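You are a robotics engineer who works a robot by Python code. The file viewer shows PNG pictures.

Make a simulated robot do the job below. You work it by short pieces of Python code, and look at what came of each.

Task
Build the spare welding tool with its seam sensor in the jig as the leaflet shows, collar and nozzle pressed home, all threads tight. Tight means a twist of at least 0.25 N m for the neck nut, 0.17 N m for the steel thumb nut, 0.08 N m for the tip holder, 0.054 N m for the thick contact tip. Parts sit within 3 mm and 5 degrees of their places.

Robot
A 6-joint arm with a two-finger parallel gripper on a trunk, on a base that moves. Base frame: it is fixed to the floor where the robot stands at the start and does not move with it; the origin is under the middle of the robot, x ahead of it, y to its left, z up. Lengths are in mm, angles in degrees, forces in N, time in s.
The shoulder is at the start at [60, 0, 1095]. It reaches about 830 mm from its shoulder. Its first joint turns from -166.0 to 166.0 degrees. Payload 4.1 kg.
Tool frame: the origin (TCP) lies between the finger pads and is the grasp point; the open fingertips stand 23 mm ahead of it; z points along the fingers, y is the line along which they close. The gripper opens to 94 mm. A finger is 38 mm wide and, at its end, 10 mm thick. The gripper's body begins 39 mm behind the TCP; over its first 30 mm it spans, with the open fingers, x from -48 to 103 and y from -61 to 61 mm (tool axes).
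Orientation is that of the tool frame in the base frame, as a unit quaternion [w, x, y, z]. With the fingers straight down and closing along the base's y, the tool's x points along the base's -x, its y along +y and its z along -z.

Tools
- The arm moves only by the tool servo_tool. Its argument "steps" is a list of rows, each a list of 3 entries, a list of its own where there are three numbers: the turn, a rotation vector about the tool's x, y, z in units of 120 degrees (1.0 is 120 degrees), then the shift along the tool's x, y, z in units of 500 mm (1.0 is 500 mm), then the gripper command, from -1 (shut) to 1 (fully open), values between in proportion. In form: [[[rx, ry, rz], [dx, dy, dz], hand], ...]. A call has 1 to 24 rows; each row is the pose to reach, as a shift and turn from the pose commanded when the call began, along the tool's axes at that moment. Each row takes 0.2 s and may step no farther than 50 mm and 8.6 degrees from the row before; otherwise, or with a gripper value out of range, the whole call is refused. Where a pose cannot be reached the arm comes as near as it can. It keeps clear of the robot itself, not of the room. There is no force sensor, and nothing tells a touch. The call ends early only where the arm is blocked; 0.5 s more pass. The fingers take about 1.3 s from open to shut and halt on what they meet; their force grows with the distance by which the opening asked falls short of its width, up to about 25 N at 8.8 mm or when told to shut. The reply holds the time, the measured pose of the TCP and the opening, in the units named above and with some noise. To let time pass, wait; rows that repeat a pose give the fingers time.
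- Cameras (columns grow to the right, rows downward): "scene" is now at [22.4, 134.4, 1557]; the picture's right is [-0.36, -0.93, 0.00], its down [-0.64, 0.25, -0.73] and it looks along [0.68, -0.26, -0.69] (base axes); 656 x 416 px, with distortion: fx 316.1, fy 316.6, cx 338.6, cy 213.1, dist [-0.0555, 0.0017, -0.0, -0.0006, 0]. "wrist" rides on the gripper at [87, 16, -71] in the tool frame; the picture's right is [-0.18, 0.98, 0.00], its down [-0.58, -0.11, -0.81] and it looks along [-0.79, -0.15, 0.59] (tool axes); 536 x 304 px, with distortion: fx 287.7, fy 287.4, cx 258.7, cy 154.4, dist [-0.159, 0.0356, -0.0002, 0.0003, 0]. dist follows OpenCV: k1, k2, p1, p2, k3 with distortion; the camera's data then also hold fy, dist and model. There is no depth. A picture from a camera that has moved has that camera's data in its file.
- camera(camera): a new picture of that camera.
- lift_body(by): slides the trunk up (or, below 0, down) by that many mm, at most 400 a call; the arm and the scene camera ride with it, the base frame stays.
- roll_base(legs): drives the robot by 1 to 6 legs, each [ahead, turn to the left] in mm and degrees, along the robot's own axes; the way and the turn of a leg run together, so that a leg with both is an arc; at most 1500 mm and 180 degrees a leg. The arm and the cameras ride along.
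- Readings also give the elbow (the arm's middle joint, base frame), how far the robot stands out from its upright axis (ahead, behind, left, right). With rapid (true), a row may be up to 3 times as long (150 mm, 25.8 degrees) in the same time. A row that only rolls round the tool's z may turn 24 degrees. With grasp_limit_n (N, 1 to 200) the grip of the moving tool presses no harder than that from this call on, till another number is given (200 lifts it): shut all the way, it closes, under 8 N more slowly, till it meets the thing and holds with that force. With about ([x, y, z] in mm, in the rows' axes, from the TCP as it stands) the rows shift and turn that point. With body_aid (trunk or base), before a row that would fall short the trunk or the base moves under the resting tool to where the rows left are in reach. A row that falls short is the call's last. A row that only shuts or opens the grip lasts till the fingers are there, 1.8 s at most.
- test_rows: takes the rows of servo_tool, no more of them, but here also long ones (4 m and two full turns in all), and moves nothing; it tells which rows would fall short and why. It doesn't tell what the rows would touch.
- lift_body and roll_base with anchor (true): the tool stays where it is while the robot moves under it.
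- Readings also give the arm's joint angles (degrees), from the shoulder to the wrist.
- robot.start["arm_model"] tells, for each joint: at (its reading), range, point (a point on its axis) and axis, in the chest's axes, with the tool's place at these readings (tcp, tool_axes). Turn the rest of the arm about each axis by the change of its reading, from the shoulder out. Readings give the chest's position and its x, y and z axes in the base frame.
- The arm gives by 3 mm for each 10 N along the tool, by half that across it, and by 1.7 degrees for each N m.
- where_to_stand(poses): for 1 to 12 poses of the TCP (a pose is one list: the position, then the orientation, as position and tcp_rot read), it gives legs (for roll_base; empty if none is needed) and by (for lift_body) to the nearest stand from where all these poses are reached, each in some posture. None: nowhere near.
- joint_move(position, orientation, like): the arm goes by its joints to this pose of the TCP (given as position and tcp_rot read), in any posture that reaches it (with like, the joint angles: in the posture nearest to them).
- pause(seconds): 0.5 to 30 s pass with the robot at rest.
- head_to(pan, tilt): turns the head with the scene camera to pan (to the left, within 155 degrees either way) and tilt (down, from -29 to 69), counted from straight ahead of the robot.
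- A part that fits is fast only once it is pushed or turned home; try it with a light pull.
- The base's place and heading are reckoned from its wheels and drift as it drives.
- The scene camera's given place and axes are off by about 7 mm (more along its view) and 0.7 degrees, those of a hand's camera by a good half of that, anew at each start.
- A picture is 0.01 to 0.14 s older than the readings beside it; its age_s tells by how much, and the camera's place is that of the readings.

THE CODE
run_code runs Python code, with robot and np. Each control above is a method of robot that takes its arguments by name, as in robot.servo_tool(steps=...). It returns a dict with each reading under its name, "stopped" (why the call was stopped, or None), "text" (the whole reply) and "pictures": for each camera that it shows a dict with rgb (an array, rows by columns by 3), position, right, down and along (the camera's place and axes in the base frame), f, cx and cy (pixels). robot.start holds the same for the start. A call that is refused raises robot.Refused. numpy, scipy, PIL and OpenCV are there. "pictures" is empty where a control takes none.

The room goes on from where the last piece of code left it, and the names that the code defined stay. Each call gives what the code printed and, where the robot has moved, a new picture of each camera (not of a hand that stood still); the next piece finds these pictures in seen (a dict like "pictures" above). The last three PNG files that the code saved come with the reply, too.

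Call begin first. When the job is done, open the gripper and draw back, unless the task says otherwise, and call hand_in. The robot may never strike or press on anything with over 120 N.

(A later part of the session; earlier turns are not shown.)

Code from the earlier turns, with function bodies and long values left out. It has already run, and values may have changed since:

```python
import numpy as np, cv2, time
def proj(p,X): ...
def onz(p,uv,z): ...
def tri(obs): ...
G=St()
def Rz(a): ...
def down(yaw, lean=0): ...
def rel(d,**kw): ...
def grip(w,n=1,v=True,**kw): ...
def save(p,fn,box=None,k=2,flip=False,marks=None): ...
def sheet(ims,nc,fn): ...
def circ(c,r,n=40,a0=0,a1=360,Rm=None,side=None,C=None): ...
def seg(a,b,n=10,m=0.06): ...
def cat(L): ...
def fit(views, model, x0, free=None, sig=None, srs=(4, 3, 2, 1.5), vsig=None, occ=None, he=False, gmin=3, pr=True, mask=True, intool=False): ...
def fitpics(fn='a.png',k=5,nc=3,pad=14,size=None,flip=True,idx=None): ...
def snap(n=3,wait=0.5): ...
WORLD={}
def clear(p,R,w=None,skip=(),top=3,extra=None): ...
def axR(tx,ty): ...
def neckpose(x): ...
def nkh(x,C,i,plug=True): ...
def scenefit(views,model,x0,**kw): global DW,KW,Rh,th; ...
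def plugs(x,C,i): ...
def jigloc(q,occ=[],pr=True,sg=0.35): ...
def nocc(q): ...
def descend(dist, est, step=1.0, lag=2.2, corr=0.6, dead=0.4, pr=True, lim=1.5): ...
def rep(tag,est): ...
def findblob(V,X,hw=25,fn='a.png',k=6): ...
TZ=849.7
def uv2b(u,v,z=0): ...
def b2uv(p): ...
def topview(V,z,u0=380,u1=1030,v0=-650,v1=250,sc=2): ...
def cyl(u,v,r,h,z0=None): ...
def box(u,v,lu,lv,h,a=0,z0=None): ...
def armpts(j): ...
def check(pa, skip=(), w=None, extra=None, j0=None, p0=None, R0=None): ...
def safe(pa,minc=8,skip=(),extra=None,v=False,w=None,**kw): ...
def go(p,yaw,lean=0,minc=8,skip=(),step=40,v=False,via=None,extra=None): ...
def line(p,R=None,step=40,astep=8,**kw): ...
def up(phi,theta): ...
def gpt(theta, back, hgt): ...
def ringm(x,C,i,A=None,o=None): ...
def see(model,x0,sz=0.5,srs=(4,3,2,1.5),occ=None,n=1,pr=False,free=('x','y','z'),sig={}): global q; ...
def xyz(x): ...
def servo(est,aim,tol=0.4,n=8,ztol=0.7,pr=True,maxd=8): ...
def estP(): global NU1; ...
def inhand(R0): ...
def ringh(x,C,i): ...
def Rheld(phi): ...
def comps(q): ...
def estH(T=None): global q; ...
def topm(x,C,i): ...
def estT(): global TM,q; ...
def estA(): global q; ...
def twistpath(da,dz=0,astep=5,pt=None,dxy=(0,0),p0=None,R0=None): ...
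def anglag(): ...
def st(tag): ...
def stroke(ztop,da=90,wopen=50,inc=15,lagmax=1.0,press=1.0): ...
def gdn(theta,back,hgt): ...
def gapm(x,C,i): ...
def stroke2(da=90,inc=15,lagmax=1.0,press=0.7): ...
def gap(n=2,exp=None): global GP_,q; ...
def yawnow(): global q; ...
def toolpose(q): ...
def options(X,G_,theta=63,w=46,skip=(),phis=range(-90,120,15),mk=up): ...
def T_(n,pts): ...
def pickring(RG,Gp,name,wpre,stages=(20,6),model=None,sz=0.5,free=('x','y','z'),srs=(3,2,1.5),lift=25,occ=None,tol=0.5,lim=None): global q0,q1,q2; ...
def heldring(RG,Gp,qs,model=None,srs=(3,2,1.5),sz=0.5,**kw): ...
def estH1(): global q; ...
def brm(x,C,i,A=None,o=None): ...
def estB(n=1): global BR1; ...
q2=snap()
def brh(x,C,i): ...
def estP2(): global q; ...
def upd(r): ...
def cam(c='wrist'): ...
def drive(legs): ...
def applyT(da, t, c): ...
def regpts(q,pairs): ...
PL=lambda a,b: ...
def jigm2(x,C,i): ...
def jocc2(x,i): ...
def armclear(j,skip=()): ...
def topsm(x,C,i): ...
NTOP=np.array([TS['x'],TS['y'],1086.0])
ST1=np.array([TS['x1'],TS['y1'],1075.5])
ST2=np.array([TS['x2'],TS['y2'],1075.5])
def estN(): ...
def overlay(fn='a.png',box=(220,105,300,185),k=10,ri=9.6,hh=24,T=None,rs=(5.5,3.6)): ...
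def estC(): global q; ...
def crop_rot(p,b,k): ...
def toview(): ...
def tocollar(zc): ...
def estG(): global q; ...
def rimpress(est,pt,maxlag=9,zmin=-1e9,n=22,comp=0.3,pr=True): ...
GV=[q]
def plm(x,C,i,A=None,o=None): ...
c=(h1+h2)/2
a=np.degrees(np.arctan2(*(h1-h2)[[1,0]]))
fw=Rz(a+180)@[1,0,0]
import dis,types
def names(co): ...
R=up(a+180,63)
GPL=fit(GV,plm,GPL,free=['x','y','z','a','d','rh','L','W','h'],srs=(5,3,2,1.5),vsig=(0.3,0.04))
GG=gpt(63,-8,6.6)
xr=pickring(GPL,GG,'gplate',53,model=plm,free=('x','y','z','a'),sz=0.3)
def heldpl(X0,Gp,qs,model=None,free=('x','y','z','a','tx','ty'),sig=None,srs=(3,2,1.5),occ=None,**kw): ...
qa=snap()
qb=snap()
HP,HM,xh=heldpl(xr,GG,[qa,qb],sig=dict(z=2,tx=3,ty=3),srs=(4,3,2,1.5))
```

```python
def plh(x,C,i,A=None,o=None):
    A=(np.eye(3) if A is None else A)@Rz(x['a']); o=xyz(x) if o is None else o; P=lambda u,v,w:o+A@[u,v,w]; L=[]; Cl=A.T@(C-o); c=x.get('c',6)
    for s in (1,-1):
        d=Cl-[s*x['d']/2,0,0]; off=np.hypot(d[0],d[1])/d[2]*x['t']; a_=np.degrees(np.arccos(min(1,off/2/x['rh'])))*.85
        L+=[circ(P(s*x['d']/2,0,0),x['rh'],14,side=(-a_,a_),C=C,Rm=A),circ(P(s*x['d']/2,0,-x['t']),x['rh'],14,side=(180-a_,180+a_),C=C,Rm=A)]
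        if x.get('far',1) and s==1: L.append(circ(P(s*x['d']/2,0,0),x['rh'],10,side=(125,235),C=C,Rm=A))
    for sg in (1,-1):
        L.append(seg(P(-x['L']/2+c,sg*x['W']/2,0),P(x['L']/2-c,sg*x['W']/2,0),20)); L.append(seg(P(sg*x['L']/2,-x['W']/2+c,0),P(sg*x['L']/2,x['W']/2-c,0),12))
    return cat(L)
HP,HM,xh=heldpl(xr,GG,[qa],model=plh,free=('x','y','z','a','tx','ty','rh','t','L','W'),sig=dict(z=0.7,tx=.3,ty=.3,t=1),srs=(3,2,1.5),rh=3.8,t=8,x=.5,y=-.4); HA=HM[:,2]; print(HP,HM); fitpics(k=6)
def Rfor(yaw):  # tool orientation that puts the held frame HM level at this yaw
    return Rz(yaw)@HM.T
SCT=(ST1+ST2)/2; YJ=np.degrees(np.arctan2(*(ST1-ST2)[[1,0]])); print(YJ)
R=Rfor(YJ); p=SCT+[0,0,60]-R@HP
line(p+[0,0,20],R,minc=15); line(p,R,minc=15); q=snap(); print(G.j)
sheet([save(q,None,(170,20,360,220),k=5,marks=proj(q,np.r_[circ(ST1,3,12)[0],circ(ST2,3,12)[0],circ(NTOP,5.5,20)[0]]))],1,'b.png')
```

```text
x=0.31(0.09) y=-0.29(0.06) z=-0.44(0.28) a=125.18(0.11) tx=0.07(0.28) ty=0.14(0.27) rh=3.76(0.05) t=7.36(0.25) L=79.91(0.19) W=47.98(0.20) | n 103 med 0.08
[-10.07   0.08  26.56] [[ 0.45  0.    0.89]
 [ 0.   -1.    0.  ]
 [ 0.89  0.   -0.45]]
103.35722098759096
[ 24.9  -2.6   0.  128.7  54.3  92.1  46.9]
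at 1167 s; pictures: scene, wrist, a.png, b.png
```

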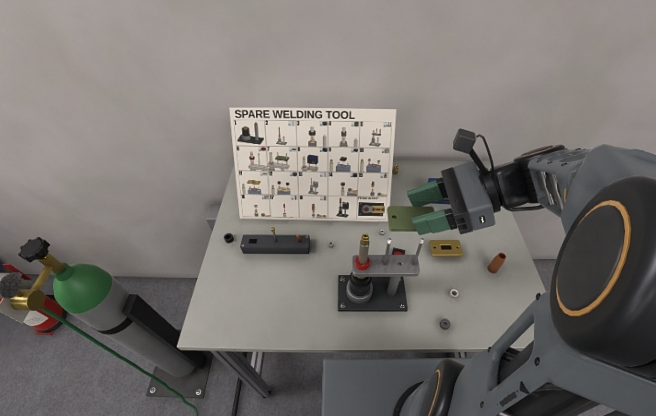

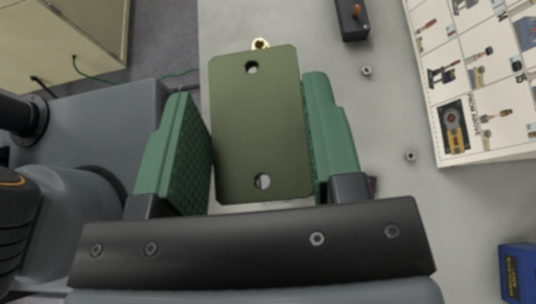

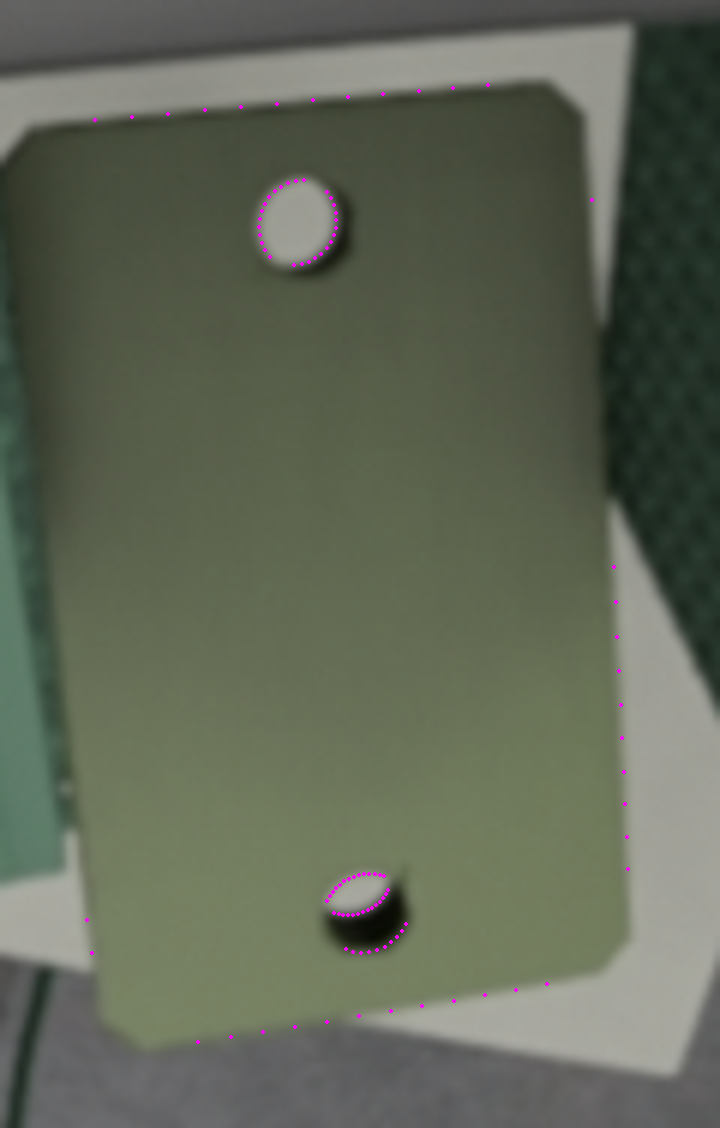

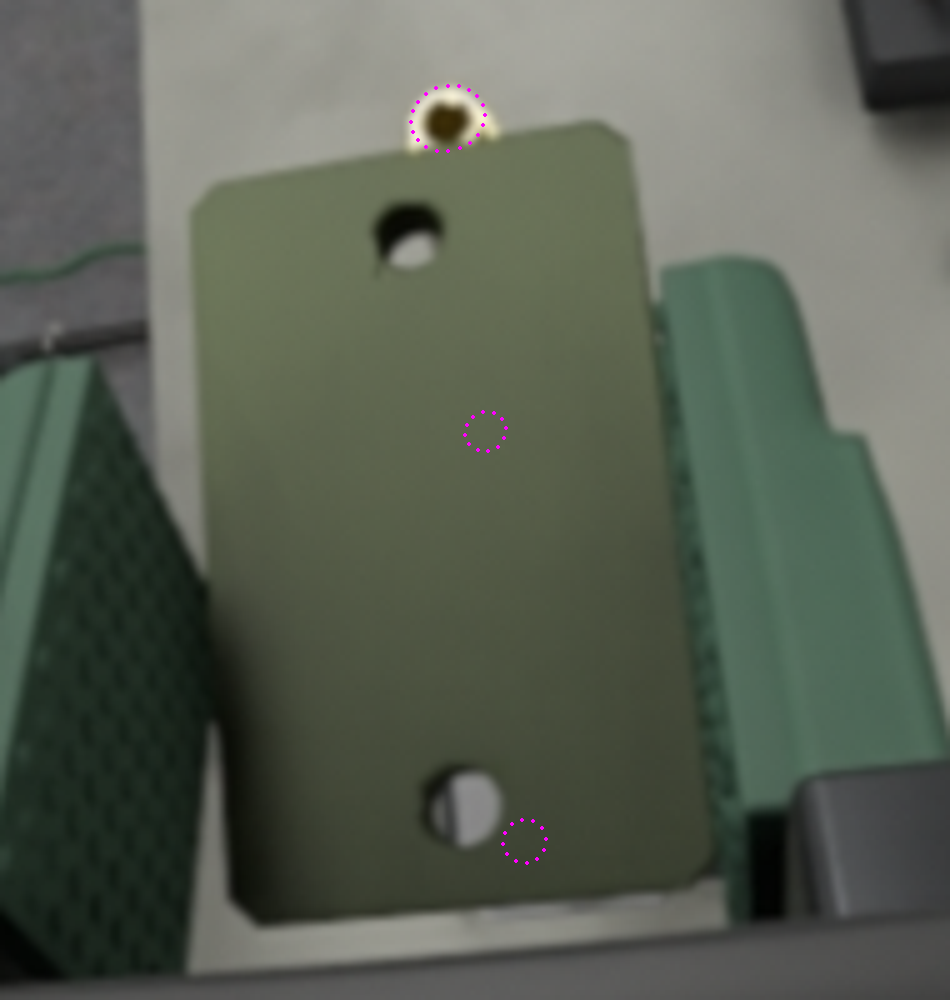

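```python
SCT1=SCT.copy()
def estS():
    global q
    q=snap(1,wait=0.5); return q['P']+q['Rt']@HP-SCT1
def yawerr(): return (np.degrees(np.arctan2(*(q['Rt']@HM[:,0])[[1,0]]))-YJ+180)%360-180
def holes(fn='a.png',k=14,t=7.6,rh=3.8,hw=16):
    ims=[]
    for s_,S_ in ((1,ST1),(-1,ST2)):
        c_=q['P']+q['Rt']@(HP+HM[:,0]*30*s_); pp=proj(q,c_[None])[0].round().astype(int); b_=(pp[0]-hw,pp[1]-hw,pp[0]+hw,pp[1]+hw)
        ims+=[save(q,None,b_,k=k,marks=proj(q,np.r_[circ(S_+SCT1-SCT,3,12)[0],circ(c_,rh,40)[0],circ(c_-[0,0,t],rh,40)[0]])),save(q,None,b_,k=k)]
    sheet(ims,4,fn)
e=estS(); rel([-e[0],-e[1],18-e[2]],step=10,v=False); servo(estS,[0,0,10.5],tol=0.35,maxd=12); print(yawerr(),anglag()); holes()
```

```text
servo [ 1.9 -0.1  6. ]
  servo [ 0.13 -0.59  1.2 ]
  servo [ 0.02 -0.53 -0.13]
  servo [-0.    0.74 -0.6 ]
  servo [-0.6  -0.72 -0.42]
  servo [ 0.24 -0.22 -0.68]
0.006058498493132447 [ 0.14 -0.26  0.01]
at 1174 s; pictures: scene, wrist, a.png
```

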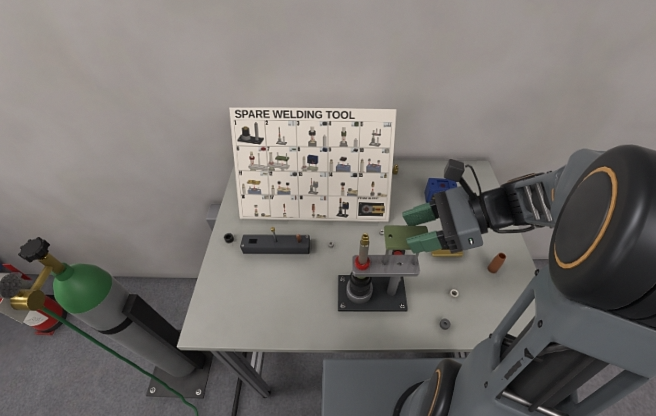

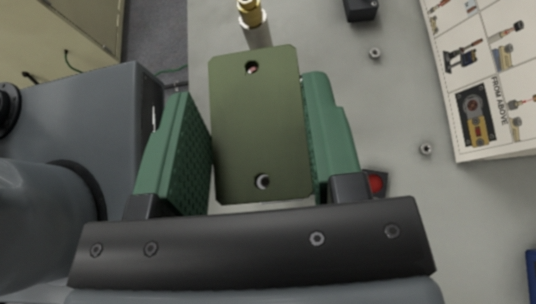

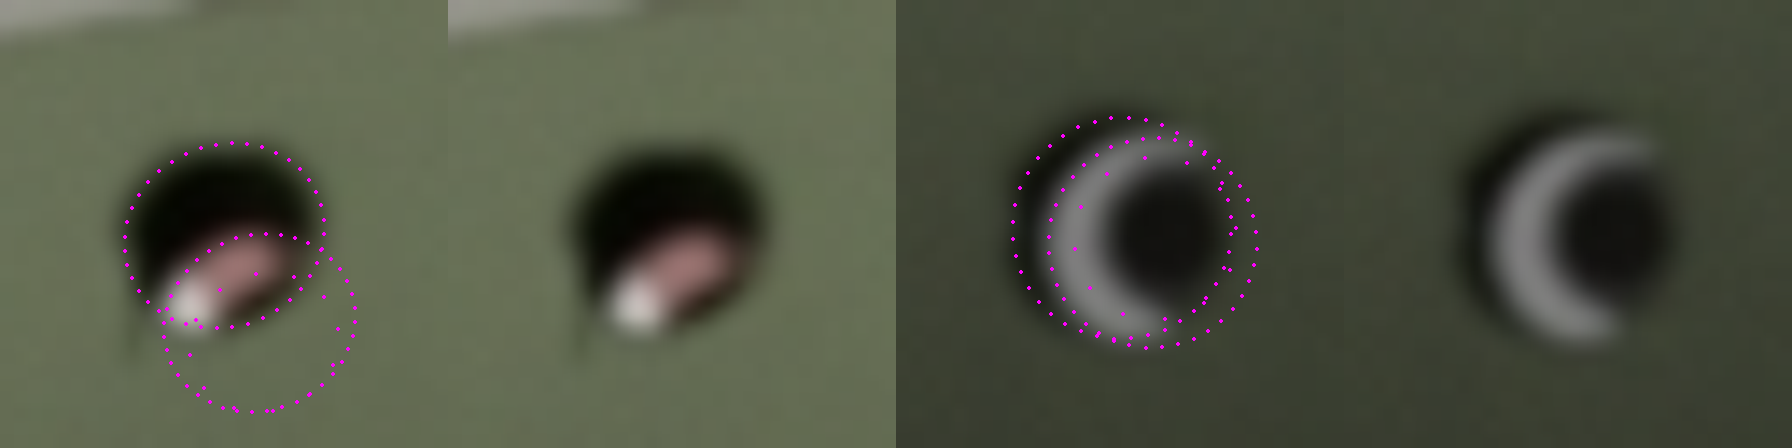

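```python
pp=proj(q,ST2[None])[0]; dS=onz(q,pp+[1.6,0],ST2[2])-ST2; print(dS); SCT1=SCT+dS
servo(estS,[0,0,9.5],tol=0.3); print(yawerr(),anglag()); holes()
```

```text
[0.82 0.11 0.  ]
  servo [-0.58 -0.34  0.32]
  servo [-0.58 -0.34  0.32]
  servo [-0.52  0.92  0.  ]
  servo [-0.52  0.91  0.  ]
  servo [ 1.8   0.3  -0.24]
  servo [-0.03 -0.37  0.04]
  servo [-0.34 -0.02  0.6 ]
  servo [-0.8  -0.18 -0.86]
  servo [ 0.58 -0.16 -1.02]
-0.002006104309970169 [ 0.14 -0.22 -0.  ]
at 1182 s; pictures: scene, wrist, a.png
```

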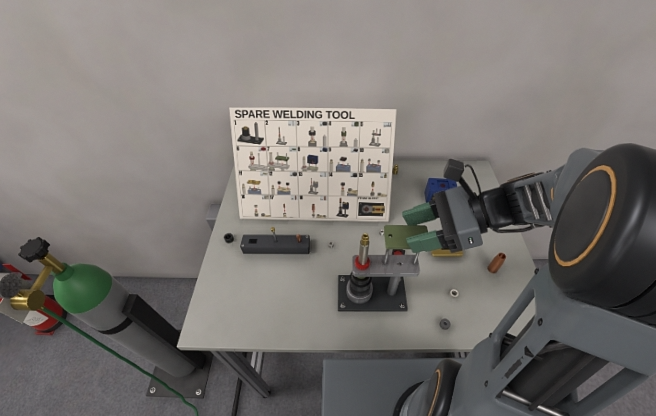

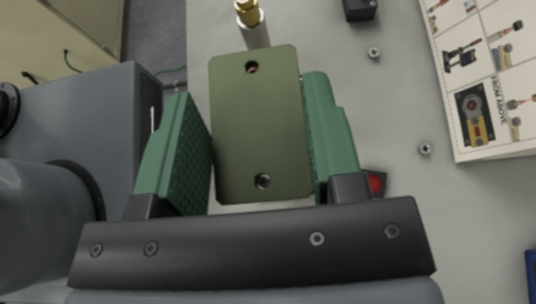

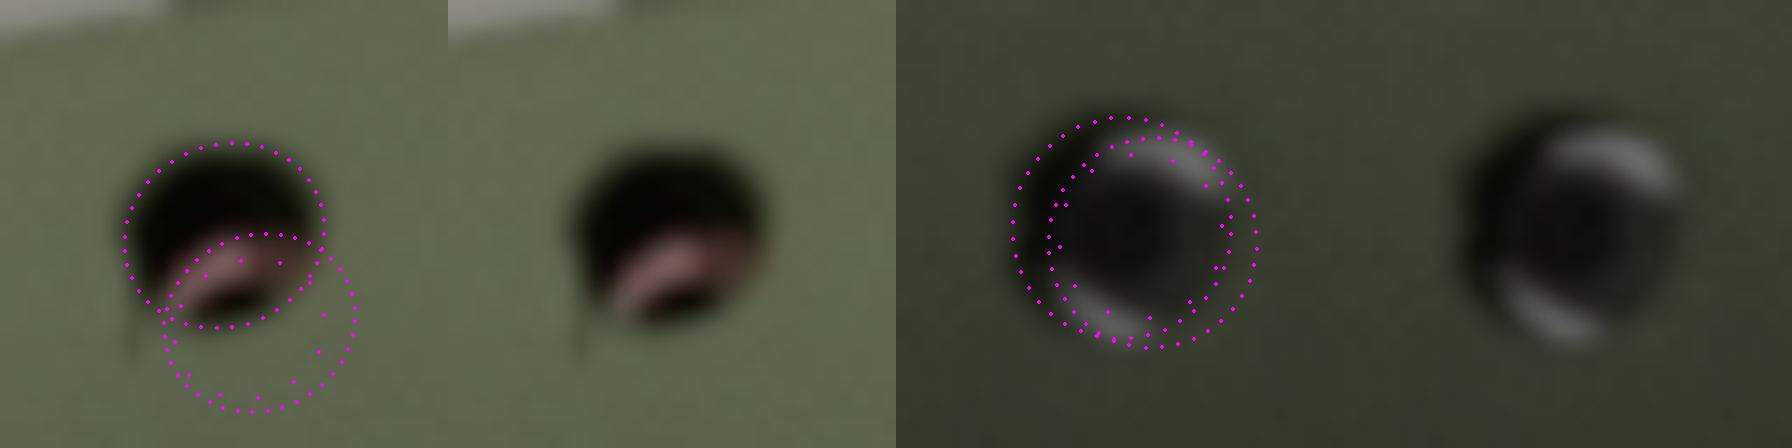

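```python
ok=descend(12,estS,step=1.2,lag=2.5); print(yawerr(),anglag()); holes()
```

```text
e [0.43 0.21 7.21] lag -0.07 cmd [-0.35  0.   -1.2 ] w 46.8
  e [ 0.72 -0.    6.41] lag 0.33 cmd [-0.61  0.   -2.4 ] w 46.8
  e [ 0.43 -0.49  5.66] lag 0.78 cmd [-1.03  0.   -3.6 ] w 46.8
  e [-1.04 -0.55  4.58] lag 0.90 cmd [-1.29  0.3  -4.8 ] w 46.8
  e [-0.9   0.42  3.73] lag 1.25 cmd [-0.67  0.63 -6.  ] w 46.8
  e [-0.21 -0.28  2.31] lag 1.03 cmd [-0.13  0.38 -7.2 ] w 46.8
  e [ 0.   -0.36  0.78] lag 0.70 cmd [-0.13  0.38 -8.4 ] w 46.8
  e [-0.08 -0.14  0.09] lag 1.20 cmd [-0.13  0.38 -9.6 ] w 46.8
  e [ 0.29 -0.11 -1.06] lag 1.25 cmd [ -0.13   0.38 -10.8 ] w 46.8
  e [-0.03 -0.37 -2.81] lag 0.71 cmd [ -0.13   0.38 -12.  ] w 46.8
-0.01600648973681018 [ 0.17 -0.21 -0.02]
at 1193 s; pictures: scene, wrist, a.png
```

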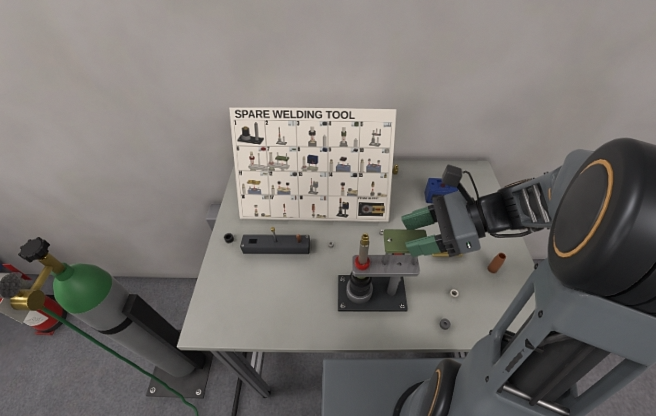

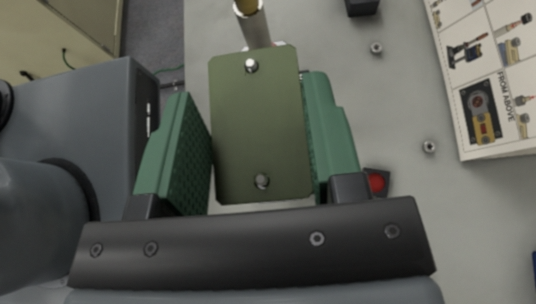

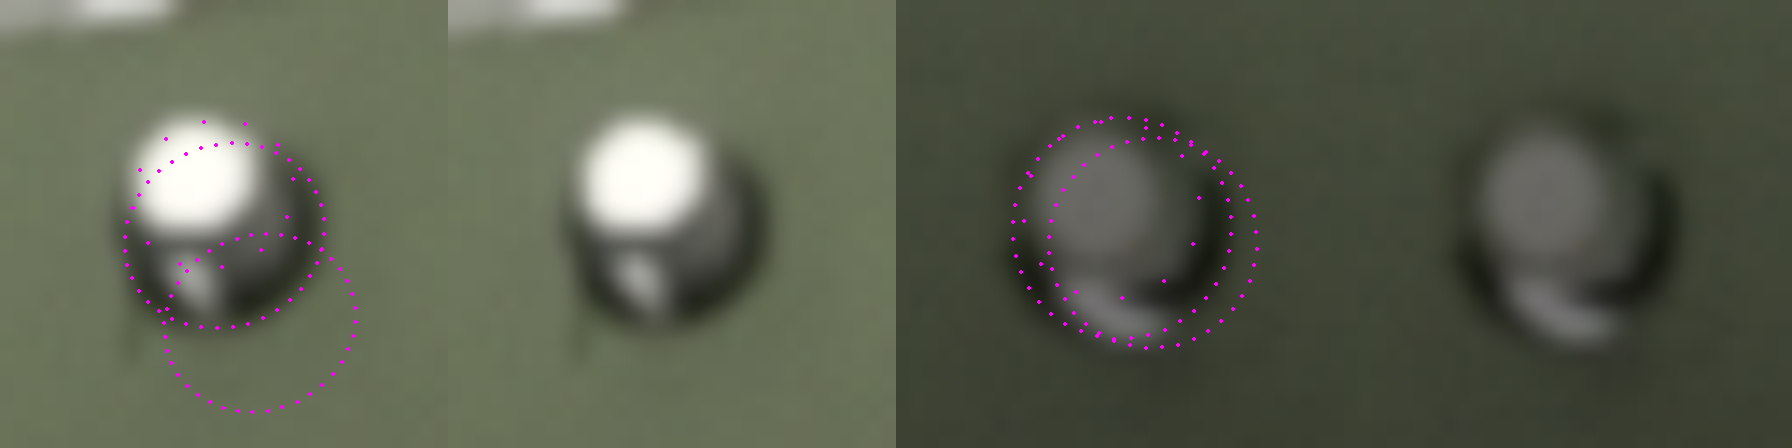

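```python
SCT1=SCT+[0.5,0.1,0]
print(clear(G.cp+[0,0,-78],G.cR,47,()))
ok=descend(70,estS,step=4,lag=3,lim=2); print(yawerr(),anglag())
sheet([save(q,None,(170,20,360,220),k=5)],1,'a.png')
```

```text
[(1.9, 'bracket'), (9.6, 'st2'), (19.4, 'post')]
  e [ 0.03 -0.28 -6.16] lag 0.52 cmd [ 0.    0.   -3.89] w 46.8
  e [ -0.64  -0.19 -10.15] lag 0.42 cmd [ 0.    0.   -7.78] w 46.8
  e [ -0.41   0.13 -14.51] lag -0.05 cmd [  0.39   0.   -11.67] w 46.8
  e [  0.59   0.58 -17.76] lag 0.59 cmd [  0.63   0.   -15.56] w 46.8
  e [  1.09  -0.18 -22.32] lag -0.08 cmd [  0.28  -0.35 -19.44] w 46.8
  e [ -0.44  -0.76 -27.01] lag -0.89 cmd [ -0.38  -0.35 -23.33] w 46.8
  e [ -0.84  -0.65 -29.72] lag 0.29 cmd [ -0.11   0.11 -27.22] w 46.8
  e [  1.14   0.15 -34.55] lag -0.65 cmd [  0.39   0.5  -31.11] w 46.8
  e [  0.01  -0.16 -38.75] lag -0.96 cmd [ -0.29   0.5  -35.  ] w 46.8
  e [  0.16  -0.39 -43.02] lag -1.34 cmd [ -0.29   0.5  -38.89] w 46.8
  e [ -0.4    0.27 -46.38] lag -0.81 cmd [ -0.29   0.5  -42.78] w 46.8
  e [  0.09  -0.94 -50.48] lag -1.02 cmd [ -0.29   0.5  -46.67] w 46.8
  e [  0.49   0.75 -53.5 ] lag -0.15 cmd [ -0.29   1.06 -50.56] w 46.8
  e [  0.36  -0.4  -57.97] lag -0.74 cmd [ -0.58   0.61 -54.44] w 46.8
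  e [  0.35   0.84 -61.68] lag -0.56 cmd [ -0.58   0.61 -58.33] w 46.8
  e [  0.39  -0.51 -65.05] lag -0.03 cmd [ -0.58   0.11 -62.22] w 46.8
  e [  0.82  -0.04 -68.62] lag 0.28 cmd [ -0.58   0.41 -66.11] w 46.8
  e [ -0.7   -0.18 -73.26] lag -0.47 cmd [ -1.08   0.41 -70.  ] w 46.8
0.04820186994220421 [ 0.2  -0.21  0.05]
at 1212 s; pictures: scene, wrist, a.png
```

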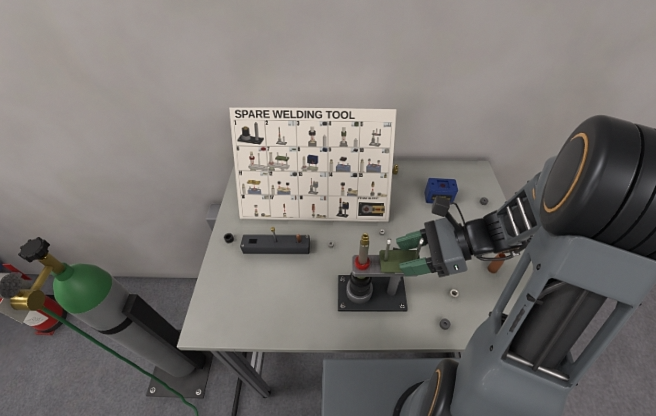

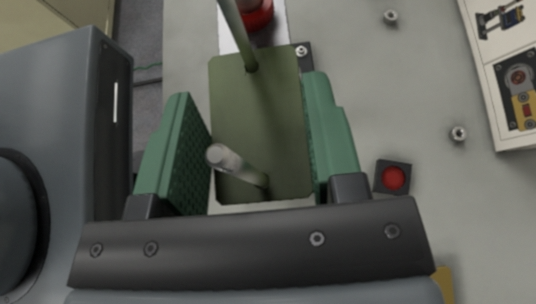

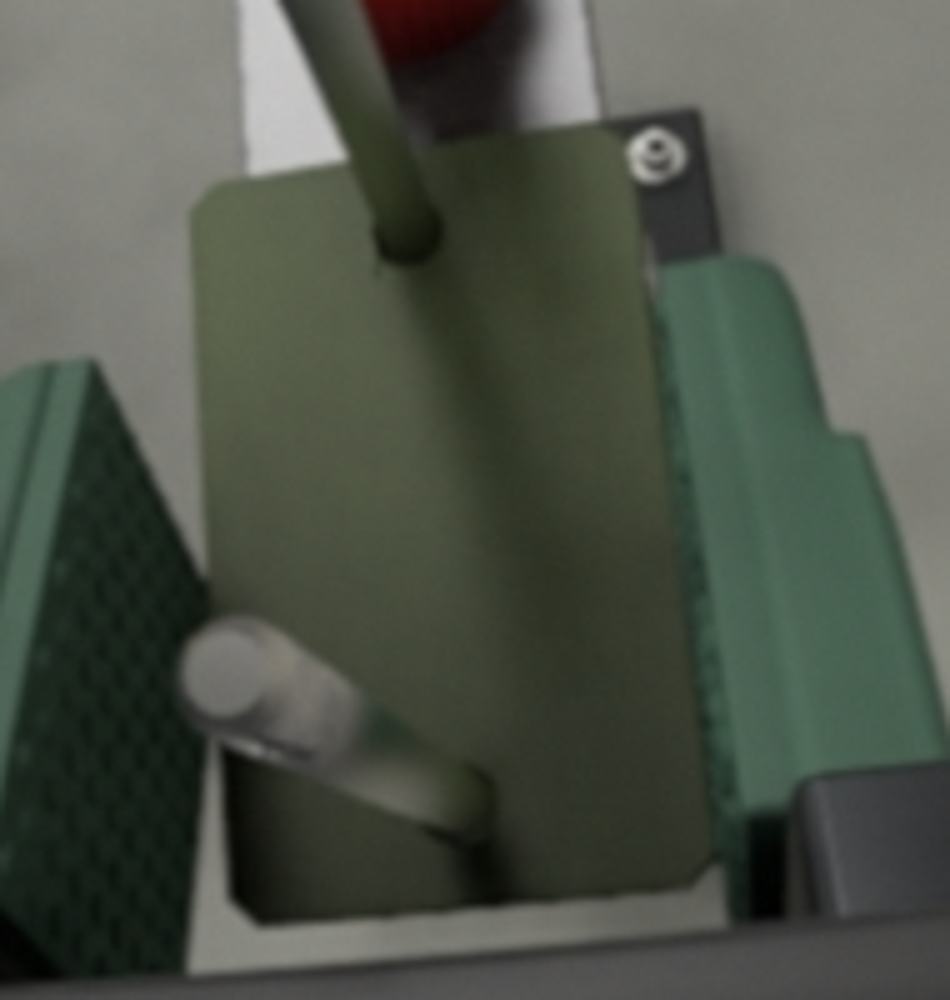

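```python
ok=descend(10,estS,step=1,lag=1.8,lim=1); zseat=(q['P']+q['Rt']@HP)[2]; print('plate top',zseat)
rel([0,0,1.2],v=False); grip(62); qa=snap()
WORLD['gplate']=box(*b2uv(SCT)[:2],48,80,995-TZ,0); print(WORLD['gplate'],WORLD['bracket'])
```

```text
e [  0.48   0.92 -74.06] lag 0.20 cmd [ 0.45  0.   -1.  ] w 46.8
  e [ -0.04  -0.5  -75.34] lag -0.08 cmd [ 0.16 -0.55 -2.  ] w 46.8
  e [ -1.37  -0.42 -76.53] lag -0.27 cmd [ 0.16 -0.25 -3.  ] w 46.8
  e [ -0.2   -0.21 -77.18] lag 0.08 cmd [ 0.98  0.   -4.  ] w 46.8
  e [ -0.22  -0.   -78.1 ] lag 0.17 cmd [ 0.98  0.   -5.  ] w 46.8
  e [  0.19   0.45 -79.15] lag 0.11 cmd [ 0.98  0.   -6.  ] w 46.8
  e [  0.21   0.45 -79.16] lag 1.11 cmd [ 0.98 -0.27 -7.  ] w 46.8
  e [ -0.29   0.86 -80.65] lag 0.61 cmd [ 0.98 -0.54 -8.  ] w 46.8
  e [ -0.42   0.65 -80.75] lag 1.51 cmd [ 0.98 -1.   -9.  ] w 46.8
  e [  0.01   0.94 -80.63] lag 2.63 cmd [  1.  -1. -10.] w 46.8
  lagging: stop
plate top 994.8660212192899
grip p [ 558.07 -130.01 1014.6 ] yaw -76.5 w 61.8 e [-0.6   1.54 -0.57] ea [ 0.14 -0.09 -0.05] j [ 24.8  18.4 135.   56.6  76.4  24.5]
('b', array([ 554.54, -112.1 ,  922.35]), array([[ 0.97, -0.23,  0.  ],
       [ 0.23,  0.97,  0.  ],
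       [ 0.  ,  0.  ,  1.  ]]), array([24.  , 40.  , 72.65])) ('b', array([548.5 , -85.04, 981.  ]), array([[ 0.23,  0.97,  0.  ],
       [-0.97,  0.23, -0.  ],
       [-0.  ,  0.  ,  1.  ]]), array([68., 22.,  6.]))
at 1224 s; pictures: scene, wrist
```

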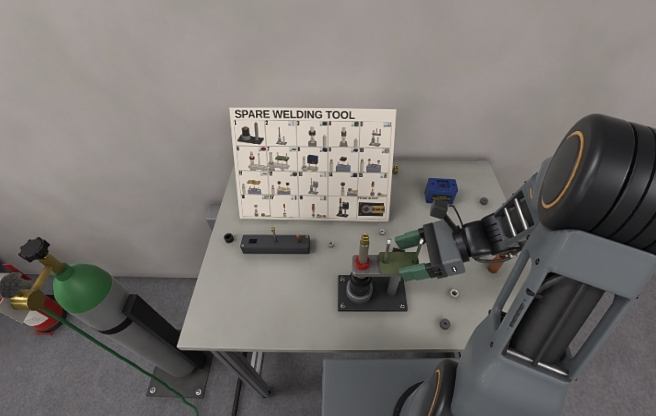

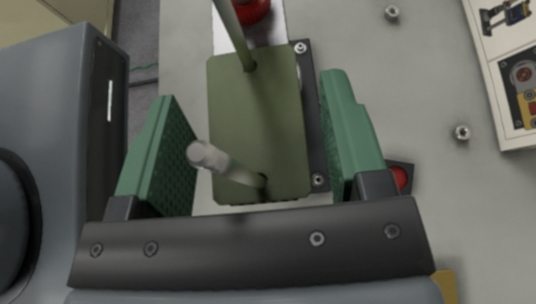

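```python
WORLD['gplate']=('b',np.r_[SCT[:2],991.],Rz(YJ),np.array([40,24,4.]))
fw=Rz(YJ)@[1,0,0]
line(G.cp-fw*15+[0,0,10],minc=3,step=10,skip=('gplate','bracket')); line(G.cp-fw*20+[0,0,110],minc=8)
SE0=uv2b(822,-415,901.5)
options(SE0-[0,0,25],gpt(63,0,0),63,w=60,skip=('sensor',),phis=[100])
options(SE0-[0,0,25],gpt(45,0,0),45,w=60,skip=('sensor',),phis=[100])
options(SE0,np.array([0,0,0.]),0,w=60,skip=('sensor',),phis=[100],mk=down)
print(G.j)
```

```text
100 [(64.6, 'tn2'), (111.2, 'holder2')] (array([24., 79., 31., 41., 89., 61.]), (56.5, 'st2/arm'))
100 [(100.1, 'tn2'), (104.4, 'leaflet')] (array([ 13.,  63.,  55.,  -0.,  62., -99.]), (61.5, 'st2/arm'))
[ 30.2   3.2   0.  127.2  50.7  92.7  41. ]
at 1226 s; pictures: scene, wrist
```

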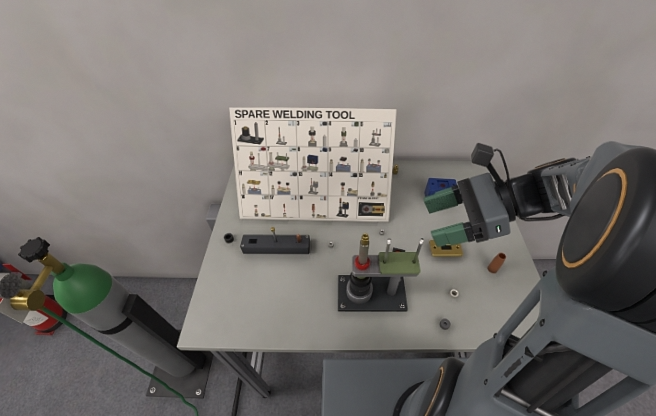

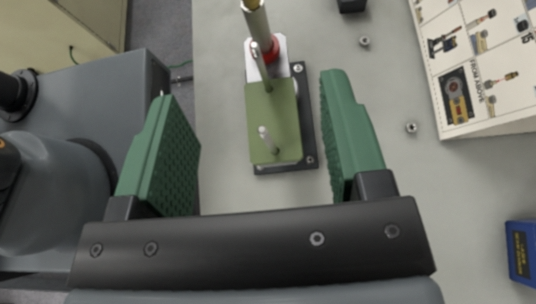

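```python
R=up(100,35); line(SE0+[0,0,75]-Rz(100)@[30,0,0]-R@gpt(63,0,0),R,minc=15); SEV=[snap()]; print(G.j)
R=up(100,15); line(SE0+[0,0,60]-Rz(100)@[-10,0,0],R,minc=15); SEV.append(snap()); print(G.j)
sheet([save(k_,None,(140,0,400,220),k=3) for k_ in SEV],2,'a.png')
```

```text
[24.3 70.7  0.  28.2 32.9 94.3 67.8]
[16.  60.2  0.  50.9 15.4 72.6 72.4]
at 1230 s; pictures: scene, wrist, a.png
```

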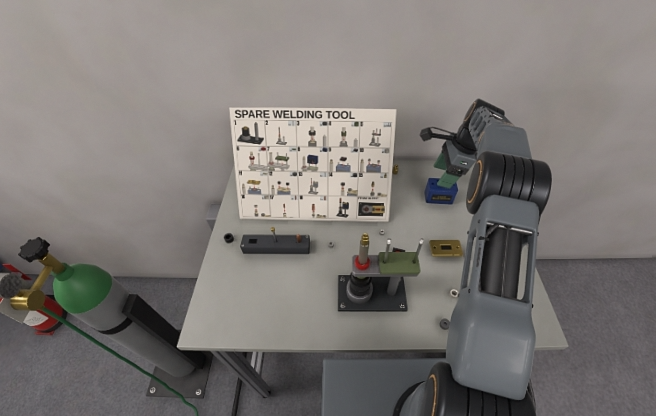

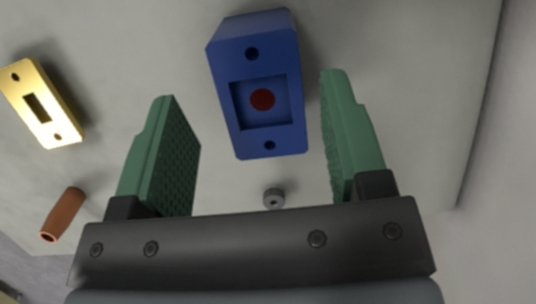

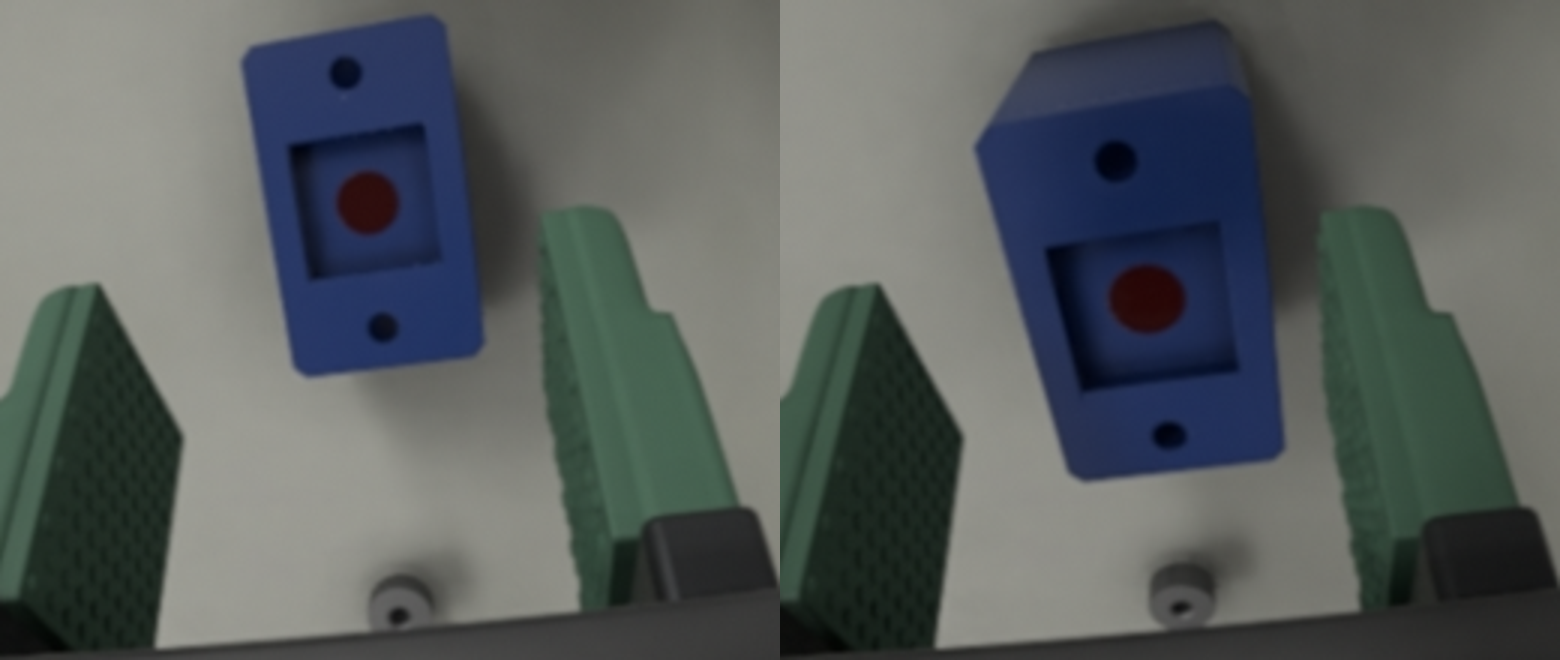

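```python
def sem(x,C,i,A=None,o=None):
    A=(np.eye(3) if A is None else A)@Rz(x['a']); o=xyz(x) if o is None else o; P=lambda u,v,w:o+A@[u,v,w]
    L=[circ(P(s*x['d']/2,0,0),x['rh'],20,Rm=A) for s in(1,-1)]; Cl=A.T@(C-o); c=5
    for sg in (1,-1):
        z=-x['h'] if sg*Cl[1]>x['W']/2+3 else 0; L.append(seg(P(-x['L']/2+c,sg*x['W']/2,z),P(x['L']/2-c,sg*x['W']/2,z),20))
        z=-x['h'] if sg*Cl[0]>x['L']/2+3 else 0; L.append(seg(P(sg*x['L']/2,-x['W']/2+c,z),P(sg*x['L']/2,x['W']/2-c,z),12))
        if x.get('pk'):
            L.append(seg(P(-x['pk']/2+2,sg*x['pw']/2,0),P(x['pk']/2-2,sg*x['pw']/2,0),8)); L.append(seg(P(sg*x['pk']/2,-x['pw']/2+2,0),P(sg*x['pk']/2,x['pw']/2-2,0),8))
    if x.get('rd'): L.append(circ(P(0,0,-x['pd']),x['rd'],20,Rm=A))
    return cat(L)
hA=tri([(SEV[0],(140+345/3,73/3)),(SEV[1],(140+(1115-780)/3,161/3))]); hB=tri([(SEV[0],(140+383/3,327/3)),(SEV[1],(140+(1169-780)/3,435/3))]); print(hA,hB)
```

```text
(array([ 892.39, -180.91,  907.85]), [0.01, 0.01]) (array([ 902.61, -239.69,  908.12]), [0.04, 0.04])
at 1230 s; pictures: none, as the robot has not moved
```

```python
hA,hB=hA[0],hB[0]; cc=(hA+hB)/2
SEN=dict(x=cc[0],y=cc[1],z=cc[2],a=np.degrees(np.arctan2(*(hA-hB)[[1,0]])),d=60,rh=3.7,L=80,W=47,h=58,pk=31,pw=31,rd=7.5,pd=7)
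SEN=fit(SEV,sem,SEN,free=['x','y','z','a','rh','L','W','h','pk','pw','rd','pd'],srs=(5,3,2,1.5),vsig=(0.3,0.04)); fitpics(k=6,nc=2)
```

```text
x=897.35(0.22) y=-210.28(0.23) z=907.47(0.39) a=99.77(0.09) rh=3.54(0.04) L=79.71(0.21) W=47.58(0.12) h=57.59(0.84) pk=32.45(0.16) pw=32.55(0.16) rd=7.39(0.06) pd=4.90(0.24) | n 312 med 0.10
view corr [[ 0.07 -0.11  0.07 -0.    0.    0.  ]
 [-0.07  0.11 -0.07 -0.    0.   -0.  ]]
at 1230 s; pictures: a.png
```

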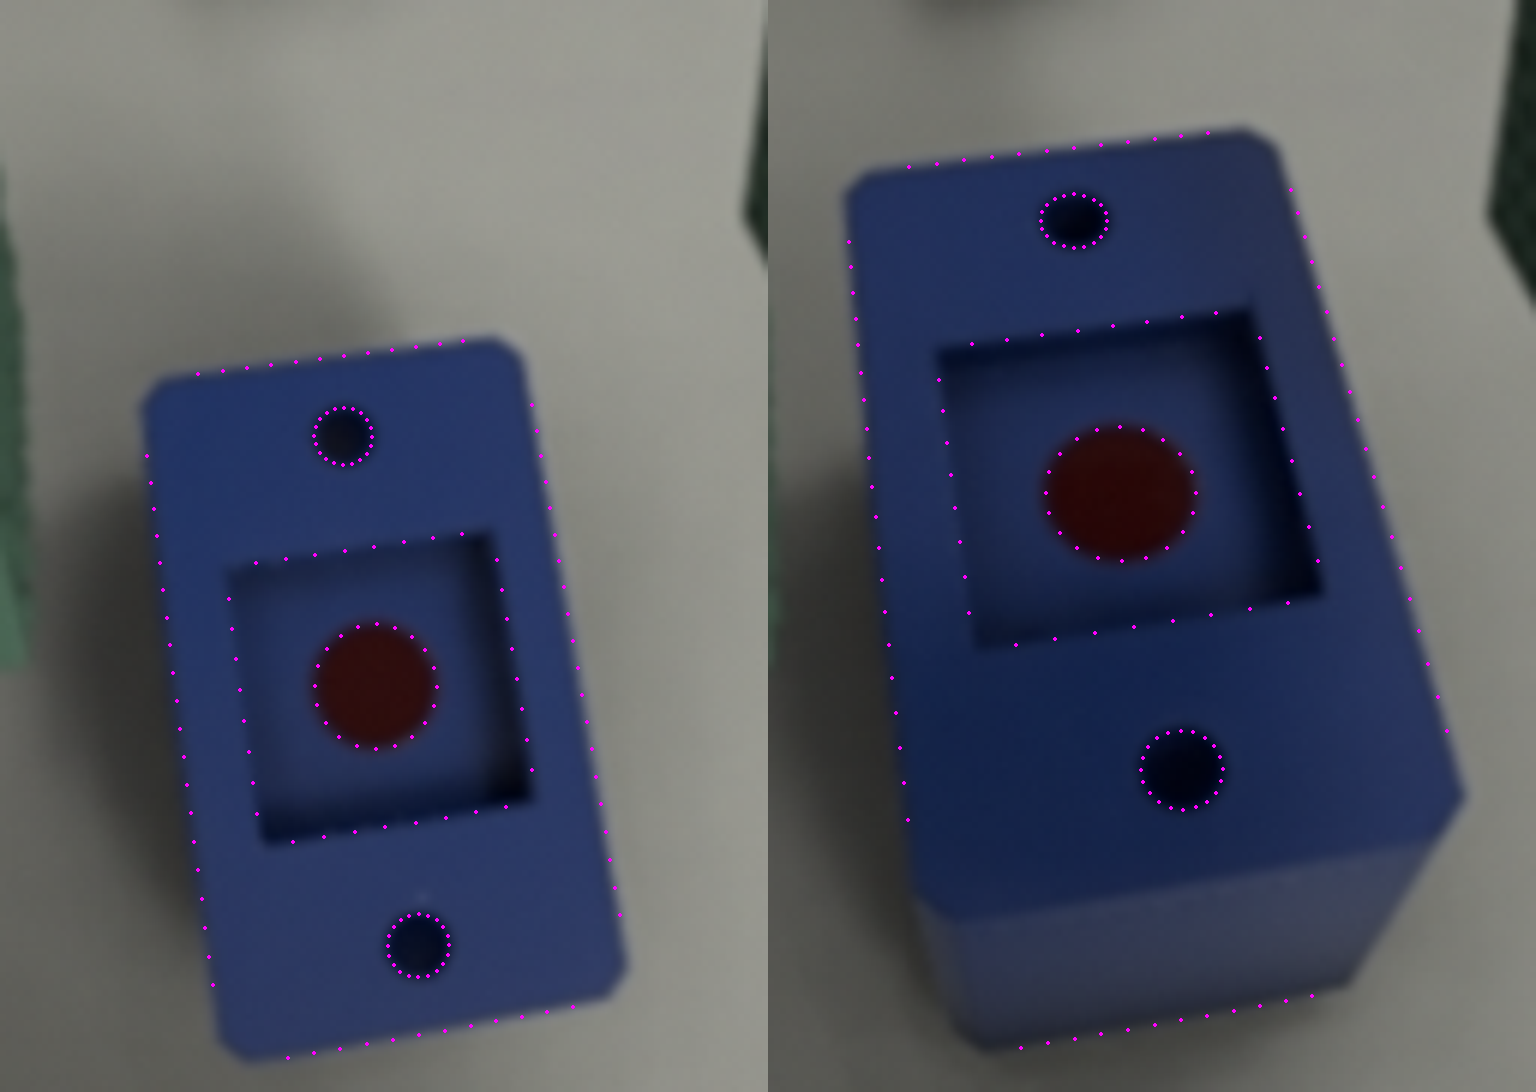

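```python
WORLD['sensor']=('b',xyz(SEN)-[0,0,29],Rz(SEN['a']),np.array([40,24,29.]))
SEN['z']=907.6; GS=gpt(35,-2,20); R=up(SEN['a'],35)
grip(66,v=False)
line(xyz(SEN)+[0,0,45]-R@GS,R,minc=8); print(G.j)
xr=pickring(SEN,GS,'sensor',54,stages=(30,8),model=sem,free=('x','y','z','a'),sz=0.3)
HP,HM,xh=heldpl(xr,GS,[q2],model=sem,sig=dict(z=1,tx=.5,ty=.5)); HA=HM[:,2]; print(HP,HM); fitpics(k=5)
```

```text
[21.6 68.6  0.  39.1 33.5 85.4 65.5]
at [-0.12 -0.44  0.43] [ 897.76 -209.68  907.95]
grip p [ 898.03 -208.96  918.5 ] yaw -80.2 w 47.8 e [1.42 0.24 0.86] ea [0.08 0.14 0.06] j [21.5 72.4 39.6 33.6 81.8 63.2]
x=-0.13(0.08) y=0.36(0.05) z=-0.45(0.23) a=99.75(0.14) tx=0.05(0.43) ty=-0.13(0.37) | n 100 med 0.13
[-5.84 -0.07  7.95] [[ 0.82  0.    0.57]
 [ 0.   -1.   -0.  ]
 [ 0.57  0.   -0.82]]
at 1248 s; pictures: scene, wrist, a.png
```

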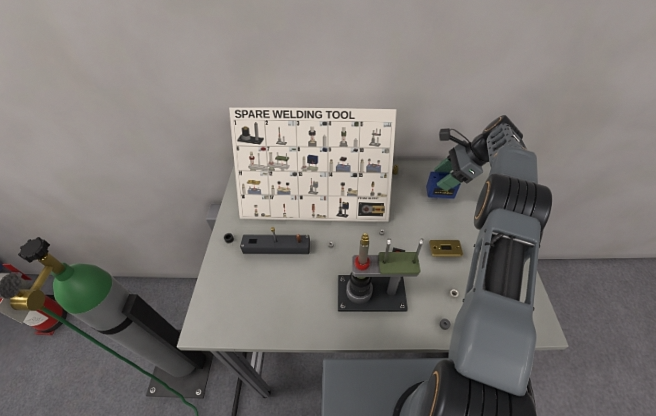

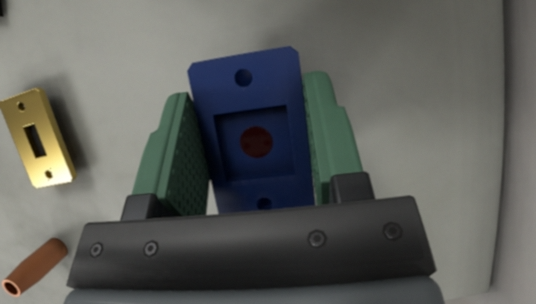

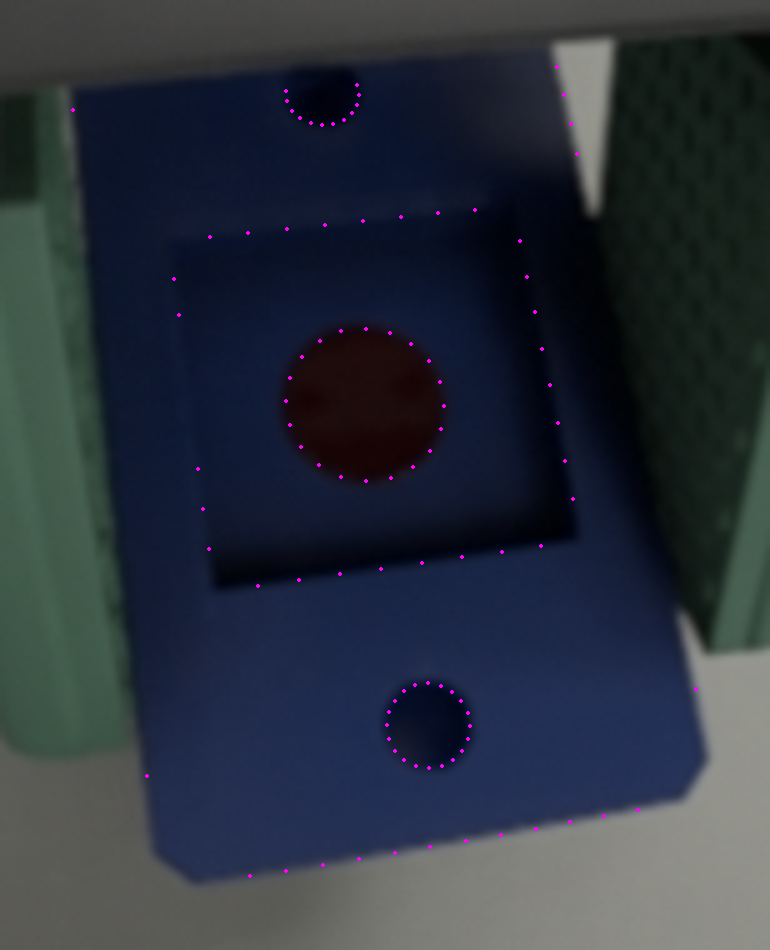

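```python
R=Rfor(YJ)
line(uv2b(770,-400,1010)-R@HP,R,minc=15,step=25)
line(uv2b(640,-330,1185)-R@HP,R,minc=15,step=25)
SCT=np.r_[SCT[:2],1076.5]; SCT1=SCT+[0.5,0.1,0]
line(SCT1+[0,0,58+30]-R@HP,R,minc=15,step=25); print(estS(),G.j,yawerr(),anglag())
HP2,HM2,_=heldpl(xr,GS,[q],model=sem,sig=dict(z=1,tx=.5,ty=.5)); print(HP2-HP)
sheet([save(q,None,(130,0,390,220),k=5,marks=proj(q,np.r_[circ(NTOP+[.5,.1,0],5.5,20)[0]]))],1,'a.png')
```

```text
[ 0.65  1.3  86.96] [ 11.2 -12.8   0.  124.2  35.3  78.5  68.8] -0.28217413548026116 [ 0.26 -0.12 -0.28]
x=-0.16(0.06) y=0.35(0.05) z=-0.41(0.23) a=99.78(0.13) tx=0.12(0.42) ty=-0.17(0.37) | n 101 med 0.16
[ 0.02 -0.03 -0.04]
at 1254 s; pictures: scene, wrist, a.png
```

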